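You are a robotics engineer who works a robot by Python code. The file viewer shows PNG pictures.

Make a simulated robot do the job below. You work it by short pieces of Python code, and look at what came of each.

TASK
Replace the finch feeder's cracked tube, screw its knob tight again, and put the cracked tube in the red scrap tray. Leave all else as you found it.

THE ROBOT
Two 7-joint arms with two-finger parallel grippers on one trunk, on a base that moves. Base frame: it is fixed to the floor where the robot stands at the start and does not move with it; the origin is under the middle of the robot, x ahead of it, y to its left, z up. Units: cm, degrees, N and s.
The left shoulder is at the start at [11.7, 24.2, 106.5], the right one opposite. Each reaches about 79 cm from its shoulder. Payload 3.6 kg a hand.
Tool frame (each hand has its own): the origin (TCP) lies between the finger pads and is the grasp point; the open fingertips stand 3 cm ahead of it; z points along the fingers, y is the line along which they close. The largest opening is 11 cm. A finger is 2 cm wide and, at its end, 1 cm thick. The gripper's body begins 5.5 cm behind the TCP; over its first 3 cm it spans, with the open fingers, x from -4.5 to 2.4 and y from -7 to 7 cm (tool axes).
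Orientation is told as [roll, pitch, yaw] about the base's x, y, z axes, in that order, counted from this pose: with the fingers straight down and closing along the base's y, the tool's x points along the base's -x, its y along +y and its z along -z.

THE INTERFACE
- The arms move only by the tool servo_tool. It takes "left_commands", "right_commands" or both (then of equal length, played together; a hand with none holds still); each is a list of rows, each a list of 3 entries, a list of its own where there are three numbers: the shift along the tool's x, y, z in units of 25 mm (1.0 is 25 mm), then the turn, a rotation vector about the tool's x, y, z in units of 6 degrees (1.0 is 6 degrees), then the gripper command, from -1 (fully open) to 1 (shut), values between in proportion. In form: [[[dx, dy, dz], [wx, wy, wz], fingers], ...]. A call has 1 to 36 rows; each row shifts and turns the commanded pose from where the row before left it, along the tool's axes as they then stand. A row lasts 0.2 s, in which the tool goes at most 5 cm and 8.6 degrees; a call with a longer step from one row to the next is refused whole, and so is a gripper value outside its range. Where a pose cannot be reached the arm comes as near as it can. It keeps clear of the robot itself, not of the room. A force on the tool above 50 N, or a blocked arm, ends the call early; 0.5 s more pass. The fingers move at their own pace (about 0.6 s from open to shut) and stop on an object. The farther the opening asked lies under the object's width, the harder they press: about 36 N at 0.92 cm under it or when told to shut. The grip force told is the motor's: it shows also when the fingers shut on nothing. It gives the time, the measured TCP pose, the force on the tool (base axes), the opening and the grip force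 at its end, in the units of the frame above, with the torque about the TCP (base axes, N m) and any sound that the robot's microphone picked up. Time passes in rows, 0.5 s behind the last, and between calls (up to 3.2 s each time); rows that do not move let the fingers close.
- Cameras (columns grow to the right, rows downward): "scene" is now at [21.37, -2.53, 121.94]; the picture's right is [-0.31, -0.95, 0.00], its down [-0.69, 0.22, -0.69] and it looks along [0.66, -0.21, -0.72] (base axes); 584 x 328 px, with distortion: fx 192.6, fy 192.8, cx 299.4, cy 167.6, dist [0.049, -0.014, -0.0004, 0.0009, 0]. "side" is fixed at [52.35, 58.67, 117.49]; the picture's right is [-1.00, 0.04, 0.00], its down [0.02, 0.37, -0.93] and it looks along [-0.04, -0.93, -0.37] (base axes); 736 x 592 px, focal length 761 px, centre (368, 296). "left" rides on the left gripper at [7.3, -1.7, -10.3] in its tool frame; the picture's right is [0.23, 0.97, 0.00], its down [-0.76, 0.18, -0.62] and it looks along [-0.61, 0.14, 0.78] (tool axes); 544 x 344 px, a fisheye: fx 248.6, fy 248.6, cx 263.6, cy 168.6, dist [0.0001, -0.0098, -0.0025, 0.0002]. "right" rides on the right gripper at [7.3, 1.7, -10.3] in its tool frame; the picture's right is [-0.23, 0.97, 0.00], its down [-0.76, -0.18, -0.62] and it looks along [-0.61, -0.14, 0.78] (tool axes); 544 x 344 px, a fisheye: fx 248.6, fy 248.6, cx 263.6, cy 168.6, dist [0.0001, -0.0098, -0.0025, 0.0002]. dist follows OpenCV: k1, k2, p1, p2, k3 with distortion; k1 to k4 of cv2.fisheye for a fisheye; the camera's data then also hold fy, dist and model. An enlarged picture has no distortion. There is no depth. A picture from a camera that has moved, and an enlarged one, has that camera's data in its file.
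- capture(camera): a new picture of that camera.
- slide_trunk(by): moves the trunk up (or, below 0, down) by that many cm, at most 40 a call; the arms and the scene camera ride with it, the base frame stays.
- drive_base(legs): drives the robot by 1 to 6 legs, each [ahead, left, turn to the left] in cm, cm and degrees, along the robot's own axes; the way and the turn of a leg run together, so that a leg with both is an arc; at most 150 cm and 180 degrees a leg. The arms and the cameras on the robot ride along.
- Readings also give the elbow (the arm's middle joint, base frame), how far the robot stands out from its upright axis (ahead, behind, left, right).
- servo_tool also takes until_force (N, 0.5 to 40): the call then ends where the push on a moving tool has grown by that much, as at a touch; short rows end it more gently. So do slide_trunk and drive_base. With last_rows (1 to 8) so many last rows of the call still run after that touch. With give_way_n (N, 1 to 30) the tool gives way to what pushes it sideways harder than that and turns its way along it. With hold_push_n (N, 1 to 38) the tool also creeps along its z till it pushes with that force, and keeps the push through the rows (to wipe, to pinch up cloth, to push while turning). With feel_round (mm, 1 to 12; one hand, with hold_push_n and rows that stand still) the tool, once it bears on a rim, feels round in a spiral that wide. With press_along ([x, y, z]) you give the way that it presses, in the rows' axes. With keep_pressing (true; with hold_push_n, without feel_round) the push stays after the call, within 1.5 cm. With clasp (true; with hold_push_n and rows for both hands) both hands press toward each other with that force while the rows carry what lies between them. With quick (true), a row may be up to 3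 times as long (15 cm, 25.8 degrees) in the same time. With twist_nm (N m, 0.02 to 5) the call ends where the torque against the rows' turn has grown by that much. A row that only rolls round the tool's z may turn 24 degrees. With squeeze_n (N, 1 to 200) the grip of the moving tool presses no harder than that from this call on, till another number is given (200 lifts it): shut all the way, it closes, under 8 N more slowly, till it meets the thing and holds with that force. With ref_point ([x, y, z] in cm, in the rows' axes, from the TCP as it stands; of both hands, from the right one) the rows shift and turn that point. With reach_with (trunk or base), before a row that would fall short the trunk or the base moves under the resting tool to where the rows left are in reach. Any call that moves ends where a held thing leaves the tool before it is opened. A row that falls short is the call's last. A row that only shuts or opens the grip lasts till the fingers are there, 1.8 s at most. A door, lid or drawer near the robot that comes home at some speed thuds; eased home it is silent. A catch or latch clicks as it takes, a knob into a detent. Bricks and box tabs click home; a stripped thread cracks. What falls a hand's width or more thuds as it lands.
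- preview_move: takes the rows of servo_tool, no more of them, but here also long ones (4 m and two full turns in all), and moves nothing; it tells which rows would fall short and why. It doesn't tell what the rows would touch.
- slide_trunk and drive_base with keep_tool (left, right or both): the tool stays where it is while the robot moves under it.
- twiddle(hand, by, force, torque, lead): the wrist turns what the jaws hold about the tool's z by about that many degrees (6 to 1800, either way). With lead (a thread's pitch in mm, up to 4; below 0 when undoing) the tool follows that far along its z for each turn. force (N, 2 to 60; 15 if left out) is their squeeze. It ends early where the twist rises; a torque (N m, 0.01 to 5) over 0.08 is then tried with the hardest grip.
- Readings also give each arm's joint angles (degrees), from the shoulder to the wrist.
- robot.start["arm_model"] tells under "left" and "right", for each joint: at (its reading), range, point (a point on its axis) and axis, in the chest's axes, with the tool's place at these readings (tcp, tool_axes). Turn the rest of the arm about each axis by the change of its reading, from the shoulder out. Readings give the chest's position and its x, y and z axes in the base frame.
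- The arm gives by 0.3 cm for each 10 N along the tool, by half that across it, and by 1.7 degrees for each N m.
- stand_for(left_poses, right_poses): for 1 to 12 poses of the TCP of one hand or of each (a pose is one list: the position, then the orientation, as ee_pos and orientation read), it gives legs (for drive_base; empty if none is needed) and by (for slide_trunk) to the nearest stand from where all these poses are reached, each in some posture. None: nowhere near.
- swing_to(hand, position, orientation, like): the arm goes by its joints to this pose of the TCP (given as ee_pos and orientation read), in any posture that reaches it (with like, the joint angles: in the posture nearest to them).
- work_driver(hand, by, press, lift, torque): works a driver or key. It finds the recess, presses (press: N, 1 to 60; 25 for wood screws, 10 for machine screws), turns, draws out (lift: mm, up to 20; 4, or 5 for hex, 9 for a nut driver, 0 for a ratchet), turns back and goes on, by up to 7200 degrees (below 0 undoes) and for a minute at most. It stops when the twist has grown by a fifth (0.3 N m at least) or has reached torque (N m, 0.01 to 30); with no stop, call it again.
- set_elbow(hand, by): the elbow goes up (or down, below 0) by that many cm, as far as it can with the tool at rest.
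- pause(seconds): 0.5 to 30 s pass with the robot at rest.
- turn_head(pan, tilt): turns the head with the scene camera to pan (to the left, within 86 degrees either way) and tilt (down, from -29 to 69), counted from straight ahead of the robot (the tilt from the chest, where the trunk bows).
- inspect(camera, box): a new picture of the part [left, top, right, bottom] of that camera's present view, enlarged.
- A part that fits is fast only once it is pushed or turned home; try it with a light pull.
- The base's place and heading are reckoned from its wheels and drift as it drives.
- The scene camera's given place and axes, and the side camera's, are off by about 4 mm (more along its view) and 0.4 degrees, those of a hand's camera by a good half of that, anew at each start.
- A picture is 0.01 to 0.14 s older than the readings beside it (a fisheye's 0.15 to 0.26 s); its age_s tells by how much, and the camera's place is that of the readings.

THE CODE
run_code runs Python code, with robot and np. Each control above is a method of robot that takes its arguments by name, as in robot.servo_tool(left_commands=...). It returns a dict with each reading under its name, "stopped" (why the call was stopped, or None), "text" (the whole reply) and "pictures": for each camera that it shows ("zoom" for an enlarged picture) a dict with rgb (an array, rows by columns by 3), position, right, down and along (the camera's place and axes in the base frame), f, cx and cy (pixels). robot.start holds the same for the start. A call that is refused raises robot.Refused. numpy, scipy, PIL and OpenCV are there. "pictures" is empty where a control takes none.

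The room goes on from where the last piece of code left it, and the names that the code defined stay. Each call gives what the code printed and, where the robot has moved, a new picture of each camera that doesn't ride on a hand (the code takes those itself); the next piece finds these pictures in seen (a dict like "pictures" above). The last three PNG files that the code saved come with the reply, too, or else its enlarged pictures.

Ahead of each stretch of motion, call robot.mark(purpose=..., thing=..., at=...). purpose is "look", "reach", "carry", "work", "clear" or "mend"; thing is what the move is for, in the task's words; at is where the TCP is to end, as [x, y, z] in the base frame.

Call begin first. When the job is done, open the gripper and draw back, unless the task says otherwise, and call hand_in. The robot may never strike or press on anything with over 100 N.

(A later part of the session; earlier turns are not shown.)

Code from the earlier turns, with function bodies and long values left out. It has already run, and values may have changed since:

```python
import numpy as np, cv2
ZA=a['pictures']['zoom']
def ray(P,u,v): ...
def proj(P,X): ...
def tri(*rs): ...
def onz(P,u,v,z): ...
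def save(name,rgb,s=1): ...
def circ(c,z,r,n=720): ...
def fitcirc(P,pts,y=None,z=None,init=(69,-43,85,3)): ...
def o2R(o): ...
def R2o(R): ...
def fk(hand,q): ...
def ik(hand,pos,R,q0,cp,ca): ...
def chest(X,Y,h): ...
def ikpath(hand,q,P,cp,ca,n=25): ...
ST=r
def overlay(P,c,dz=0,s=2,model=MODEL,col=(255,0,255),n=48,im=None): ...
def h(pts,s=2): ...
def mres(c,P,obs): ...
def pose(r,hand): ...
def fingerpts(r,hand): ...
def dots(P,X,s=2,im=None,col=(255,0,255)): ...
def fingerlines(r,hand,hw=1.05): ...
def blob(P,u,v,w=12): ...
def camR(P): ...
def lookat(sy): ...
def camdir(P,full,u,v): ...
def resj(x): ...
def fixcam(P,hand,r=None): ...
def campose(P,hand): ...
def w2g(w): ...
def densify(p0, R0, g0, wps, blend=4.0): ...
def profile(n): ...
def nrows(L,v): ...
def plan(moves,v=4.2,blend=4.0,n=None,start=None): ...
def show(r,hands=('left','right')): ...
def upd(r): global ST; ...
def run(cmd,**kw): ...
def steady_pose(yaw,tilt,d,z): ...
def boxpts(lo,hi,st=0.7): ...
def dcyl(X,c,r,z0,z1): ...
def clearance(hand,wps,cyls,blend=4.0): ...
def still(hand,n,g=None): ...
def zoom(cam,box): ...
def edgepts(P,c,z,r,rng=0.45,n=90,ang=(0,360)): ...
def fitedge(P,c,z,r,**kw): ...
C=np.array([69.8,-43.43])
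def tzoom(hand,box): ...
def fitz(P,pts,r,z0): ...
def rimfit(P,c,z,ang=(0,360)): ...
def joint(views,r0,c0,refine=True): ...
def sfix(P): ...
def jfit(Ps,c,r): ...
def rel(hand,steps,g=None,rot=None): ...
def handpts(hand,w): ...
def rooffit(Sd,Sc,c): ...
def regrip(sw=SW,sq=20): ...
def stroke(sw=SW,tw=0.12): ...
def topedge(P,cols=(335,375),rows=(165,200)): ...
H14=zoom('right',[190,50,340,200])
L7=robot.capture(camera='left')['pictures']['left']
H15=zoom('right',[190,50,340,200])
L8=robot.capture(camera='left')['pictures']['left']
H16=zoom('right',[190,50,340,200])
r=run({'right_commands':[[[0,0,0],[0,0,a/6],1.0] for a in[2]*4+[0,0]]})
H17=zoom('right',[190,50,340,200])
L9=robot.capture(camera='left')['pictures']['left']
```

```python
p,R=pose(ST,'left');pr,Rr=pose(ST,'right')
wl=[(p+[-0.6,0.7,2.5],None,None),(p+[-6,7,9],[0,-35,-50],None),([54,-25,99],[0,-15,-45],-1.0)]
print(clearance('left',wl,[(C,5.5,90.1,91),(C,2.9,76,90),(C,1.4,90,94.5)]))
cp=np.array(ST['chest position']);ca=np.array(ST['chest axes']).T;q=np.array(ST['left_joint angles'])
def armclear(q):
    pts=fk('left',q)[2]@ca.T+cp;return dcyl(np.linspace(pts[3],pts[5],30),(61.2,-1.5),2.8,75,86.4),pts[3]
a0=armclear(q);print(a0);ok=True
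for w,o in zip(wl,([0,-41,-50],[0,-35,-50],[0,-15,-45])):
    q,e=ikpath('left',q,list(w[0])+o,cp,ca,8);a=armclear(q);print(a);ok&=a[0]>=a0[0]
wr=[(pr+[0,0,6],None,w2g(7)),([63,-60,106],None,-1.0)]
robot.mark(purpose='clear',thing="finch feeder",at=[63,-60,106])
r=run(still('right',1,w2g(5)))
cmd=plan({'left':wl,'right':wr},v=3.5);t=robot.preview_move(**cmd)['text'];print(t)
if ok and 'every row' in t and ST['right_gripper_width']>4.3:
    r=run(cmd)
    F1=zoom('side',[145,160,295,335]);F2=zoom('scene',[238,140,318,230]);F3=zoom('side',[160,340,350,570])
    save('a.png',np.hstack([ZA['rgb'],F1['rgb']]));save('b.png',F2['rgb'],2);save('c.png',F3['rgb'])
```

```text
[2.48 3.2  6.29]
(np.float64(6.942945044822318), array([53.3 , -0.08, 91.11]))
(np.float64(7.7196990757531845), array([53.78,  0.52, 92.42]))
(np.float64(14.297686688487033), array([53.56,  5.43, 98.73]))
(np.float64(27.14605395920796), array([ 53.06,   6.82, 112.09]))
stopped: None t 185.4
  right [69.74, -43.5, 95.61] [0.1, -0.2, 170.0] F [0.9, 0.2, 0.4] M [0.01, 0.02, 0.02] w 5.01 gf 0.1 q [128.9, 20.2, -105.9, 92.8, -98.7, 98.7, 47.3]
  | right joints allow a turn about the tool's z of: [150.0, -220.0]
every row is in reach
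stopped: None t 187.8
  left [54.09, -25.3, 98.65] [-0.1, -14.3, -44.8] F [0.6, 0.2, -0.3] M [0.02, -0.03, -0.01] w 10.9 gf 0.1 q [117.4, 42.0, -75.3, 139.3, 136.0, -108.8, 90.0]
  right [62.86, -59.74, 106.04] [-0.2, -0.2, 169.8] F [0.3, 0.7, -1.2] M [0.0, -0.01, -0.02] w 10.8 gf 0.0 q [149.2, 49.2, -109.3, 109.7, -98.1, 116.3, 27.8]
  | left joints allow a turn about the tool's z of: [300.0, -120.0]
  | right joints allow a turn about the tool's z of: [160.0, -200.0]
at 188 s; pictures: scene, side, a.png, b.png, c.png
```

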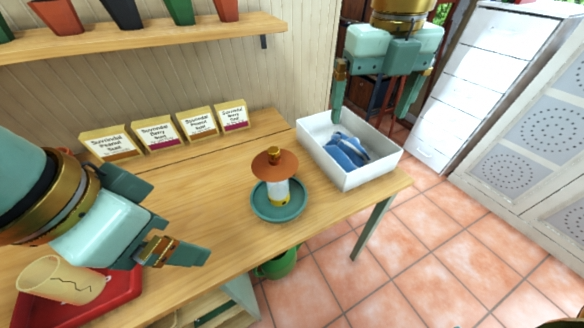

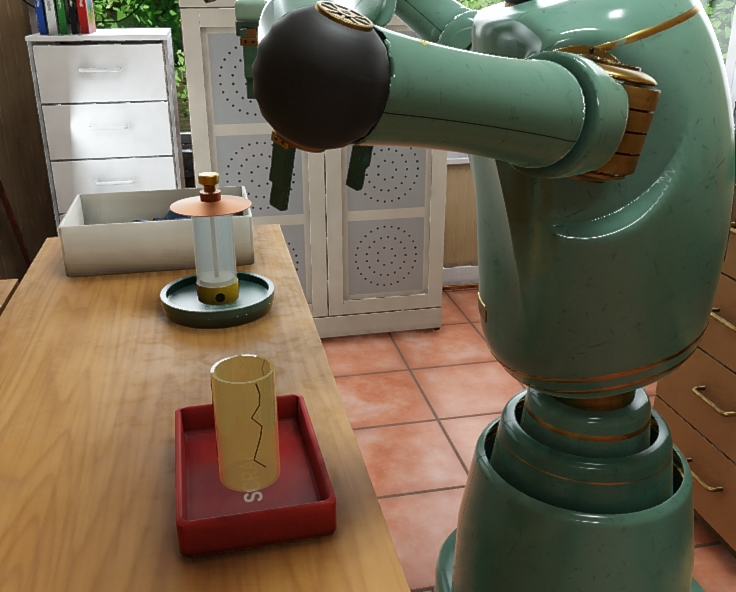

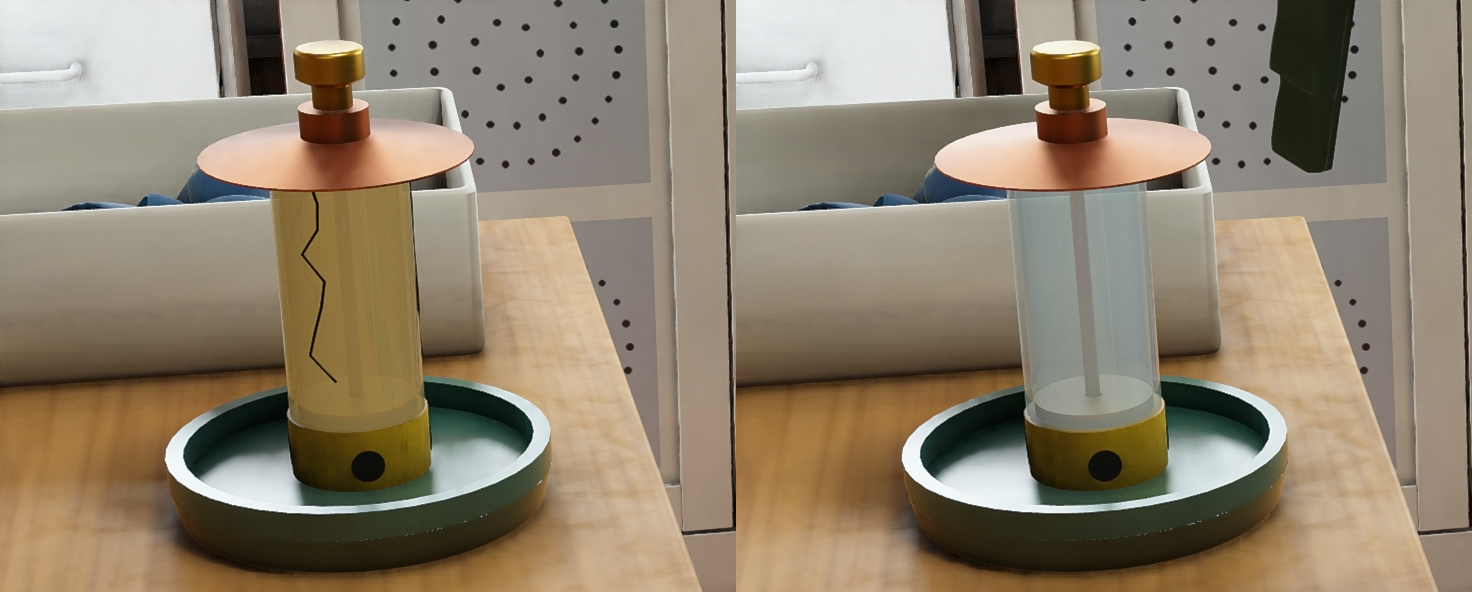

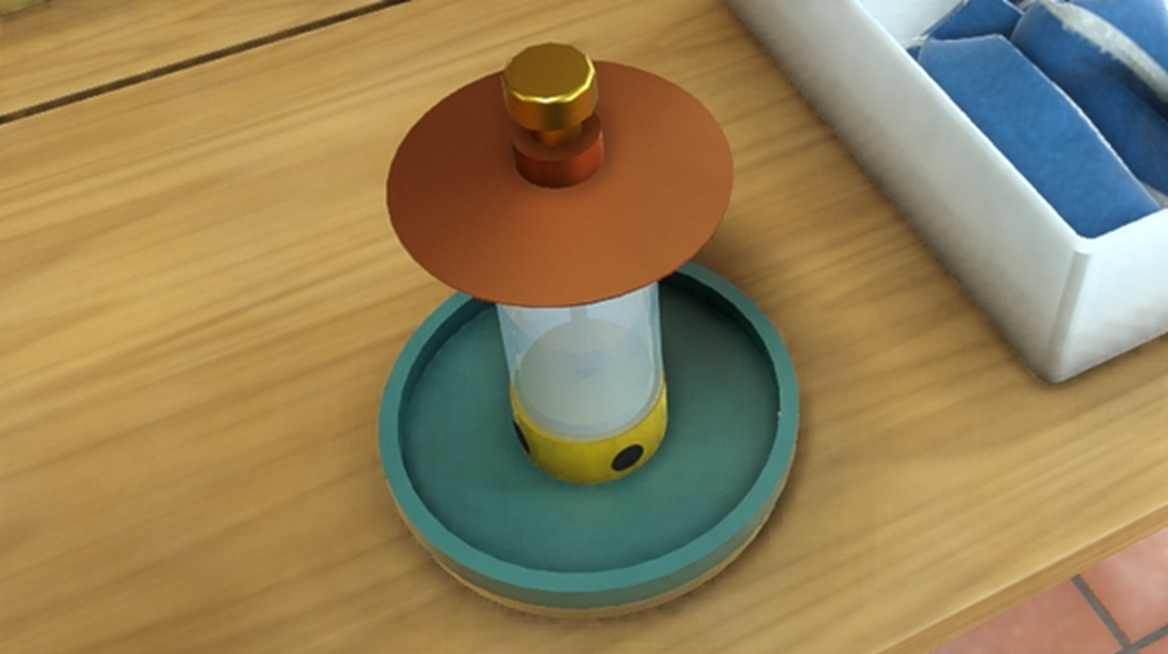

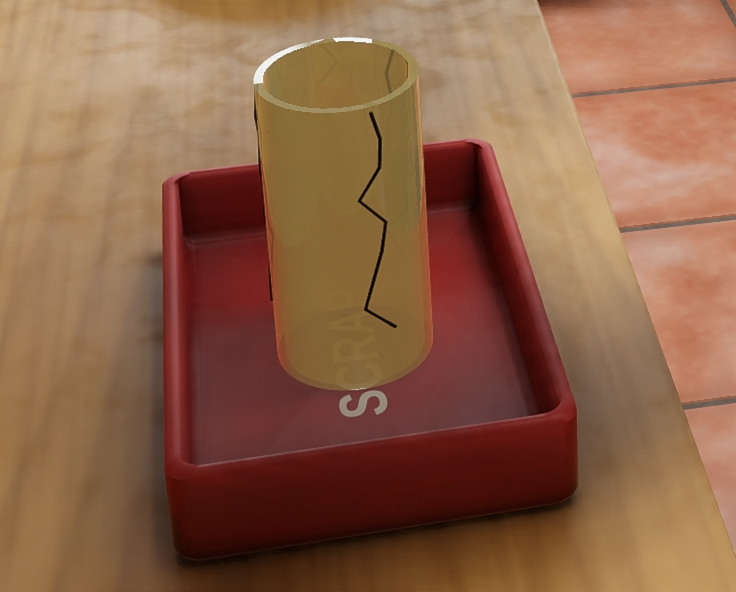

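Request:
hand_in()

```text
Handed in.
```

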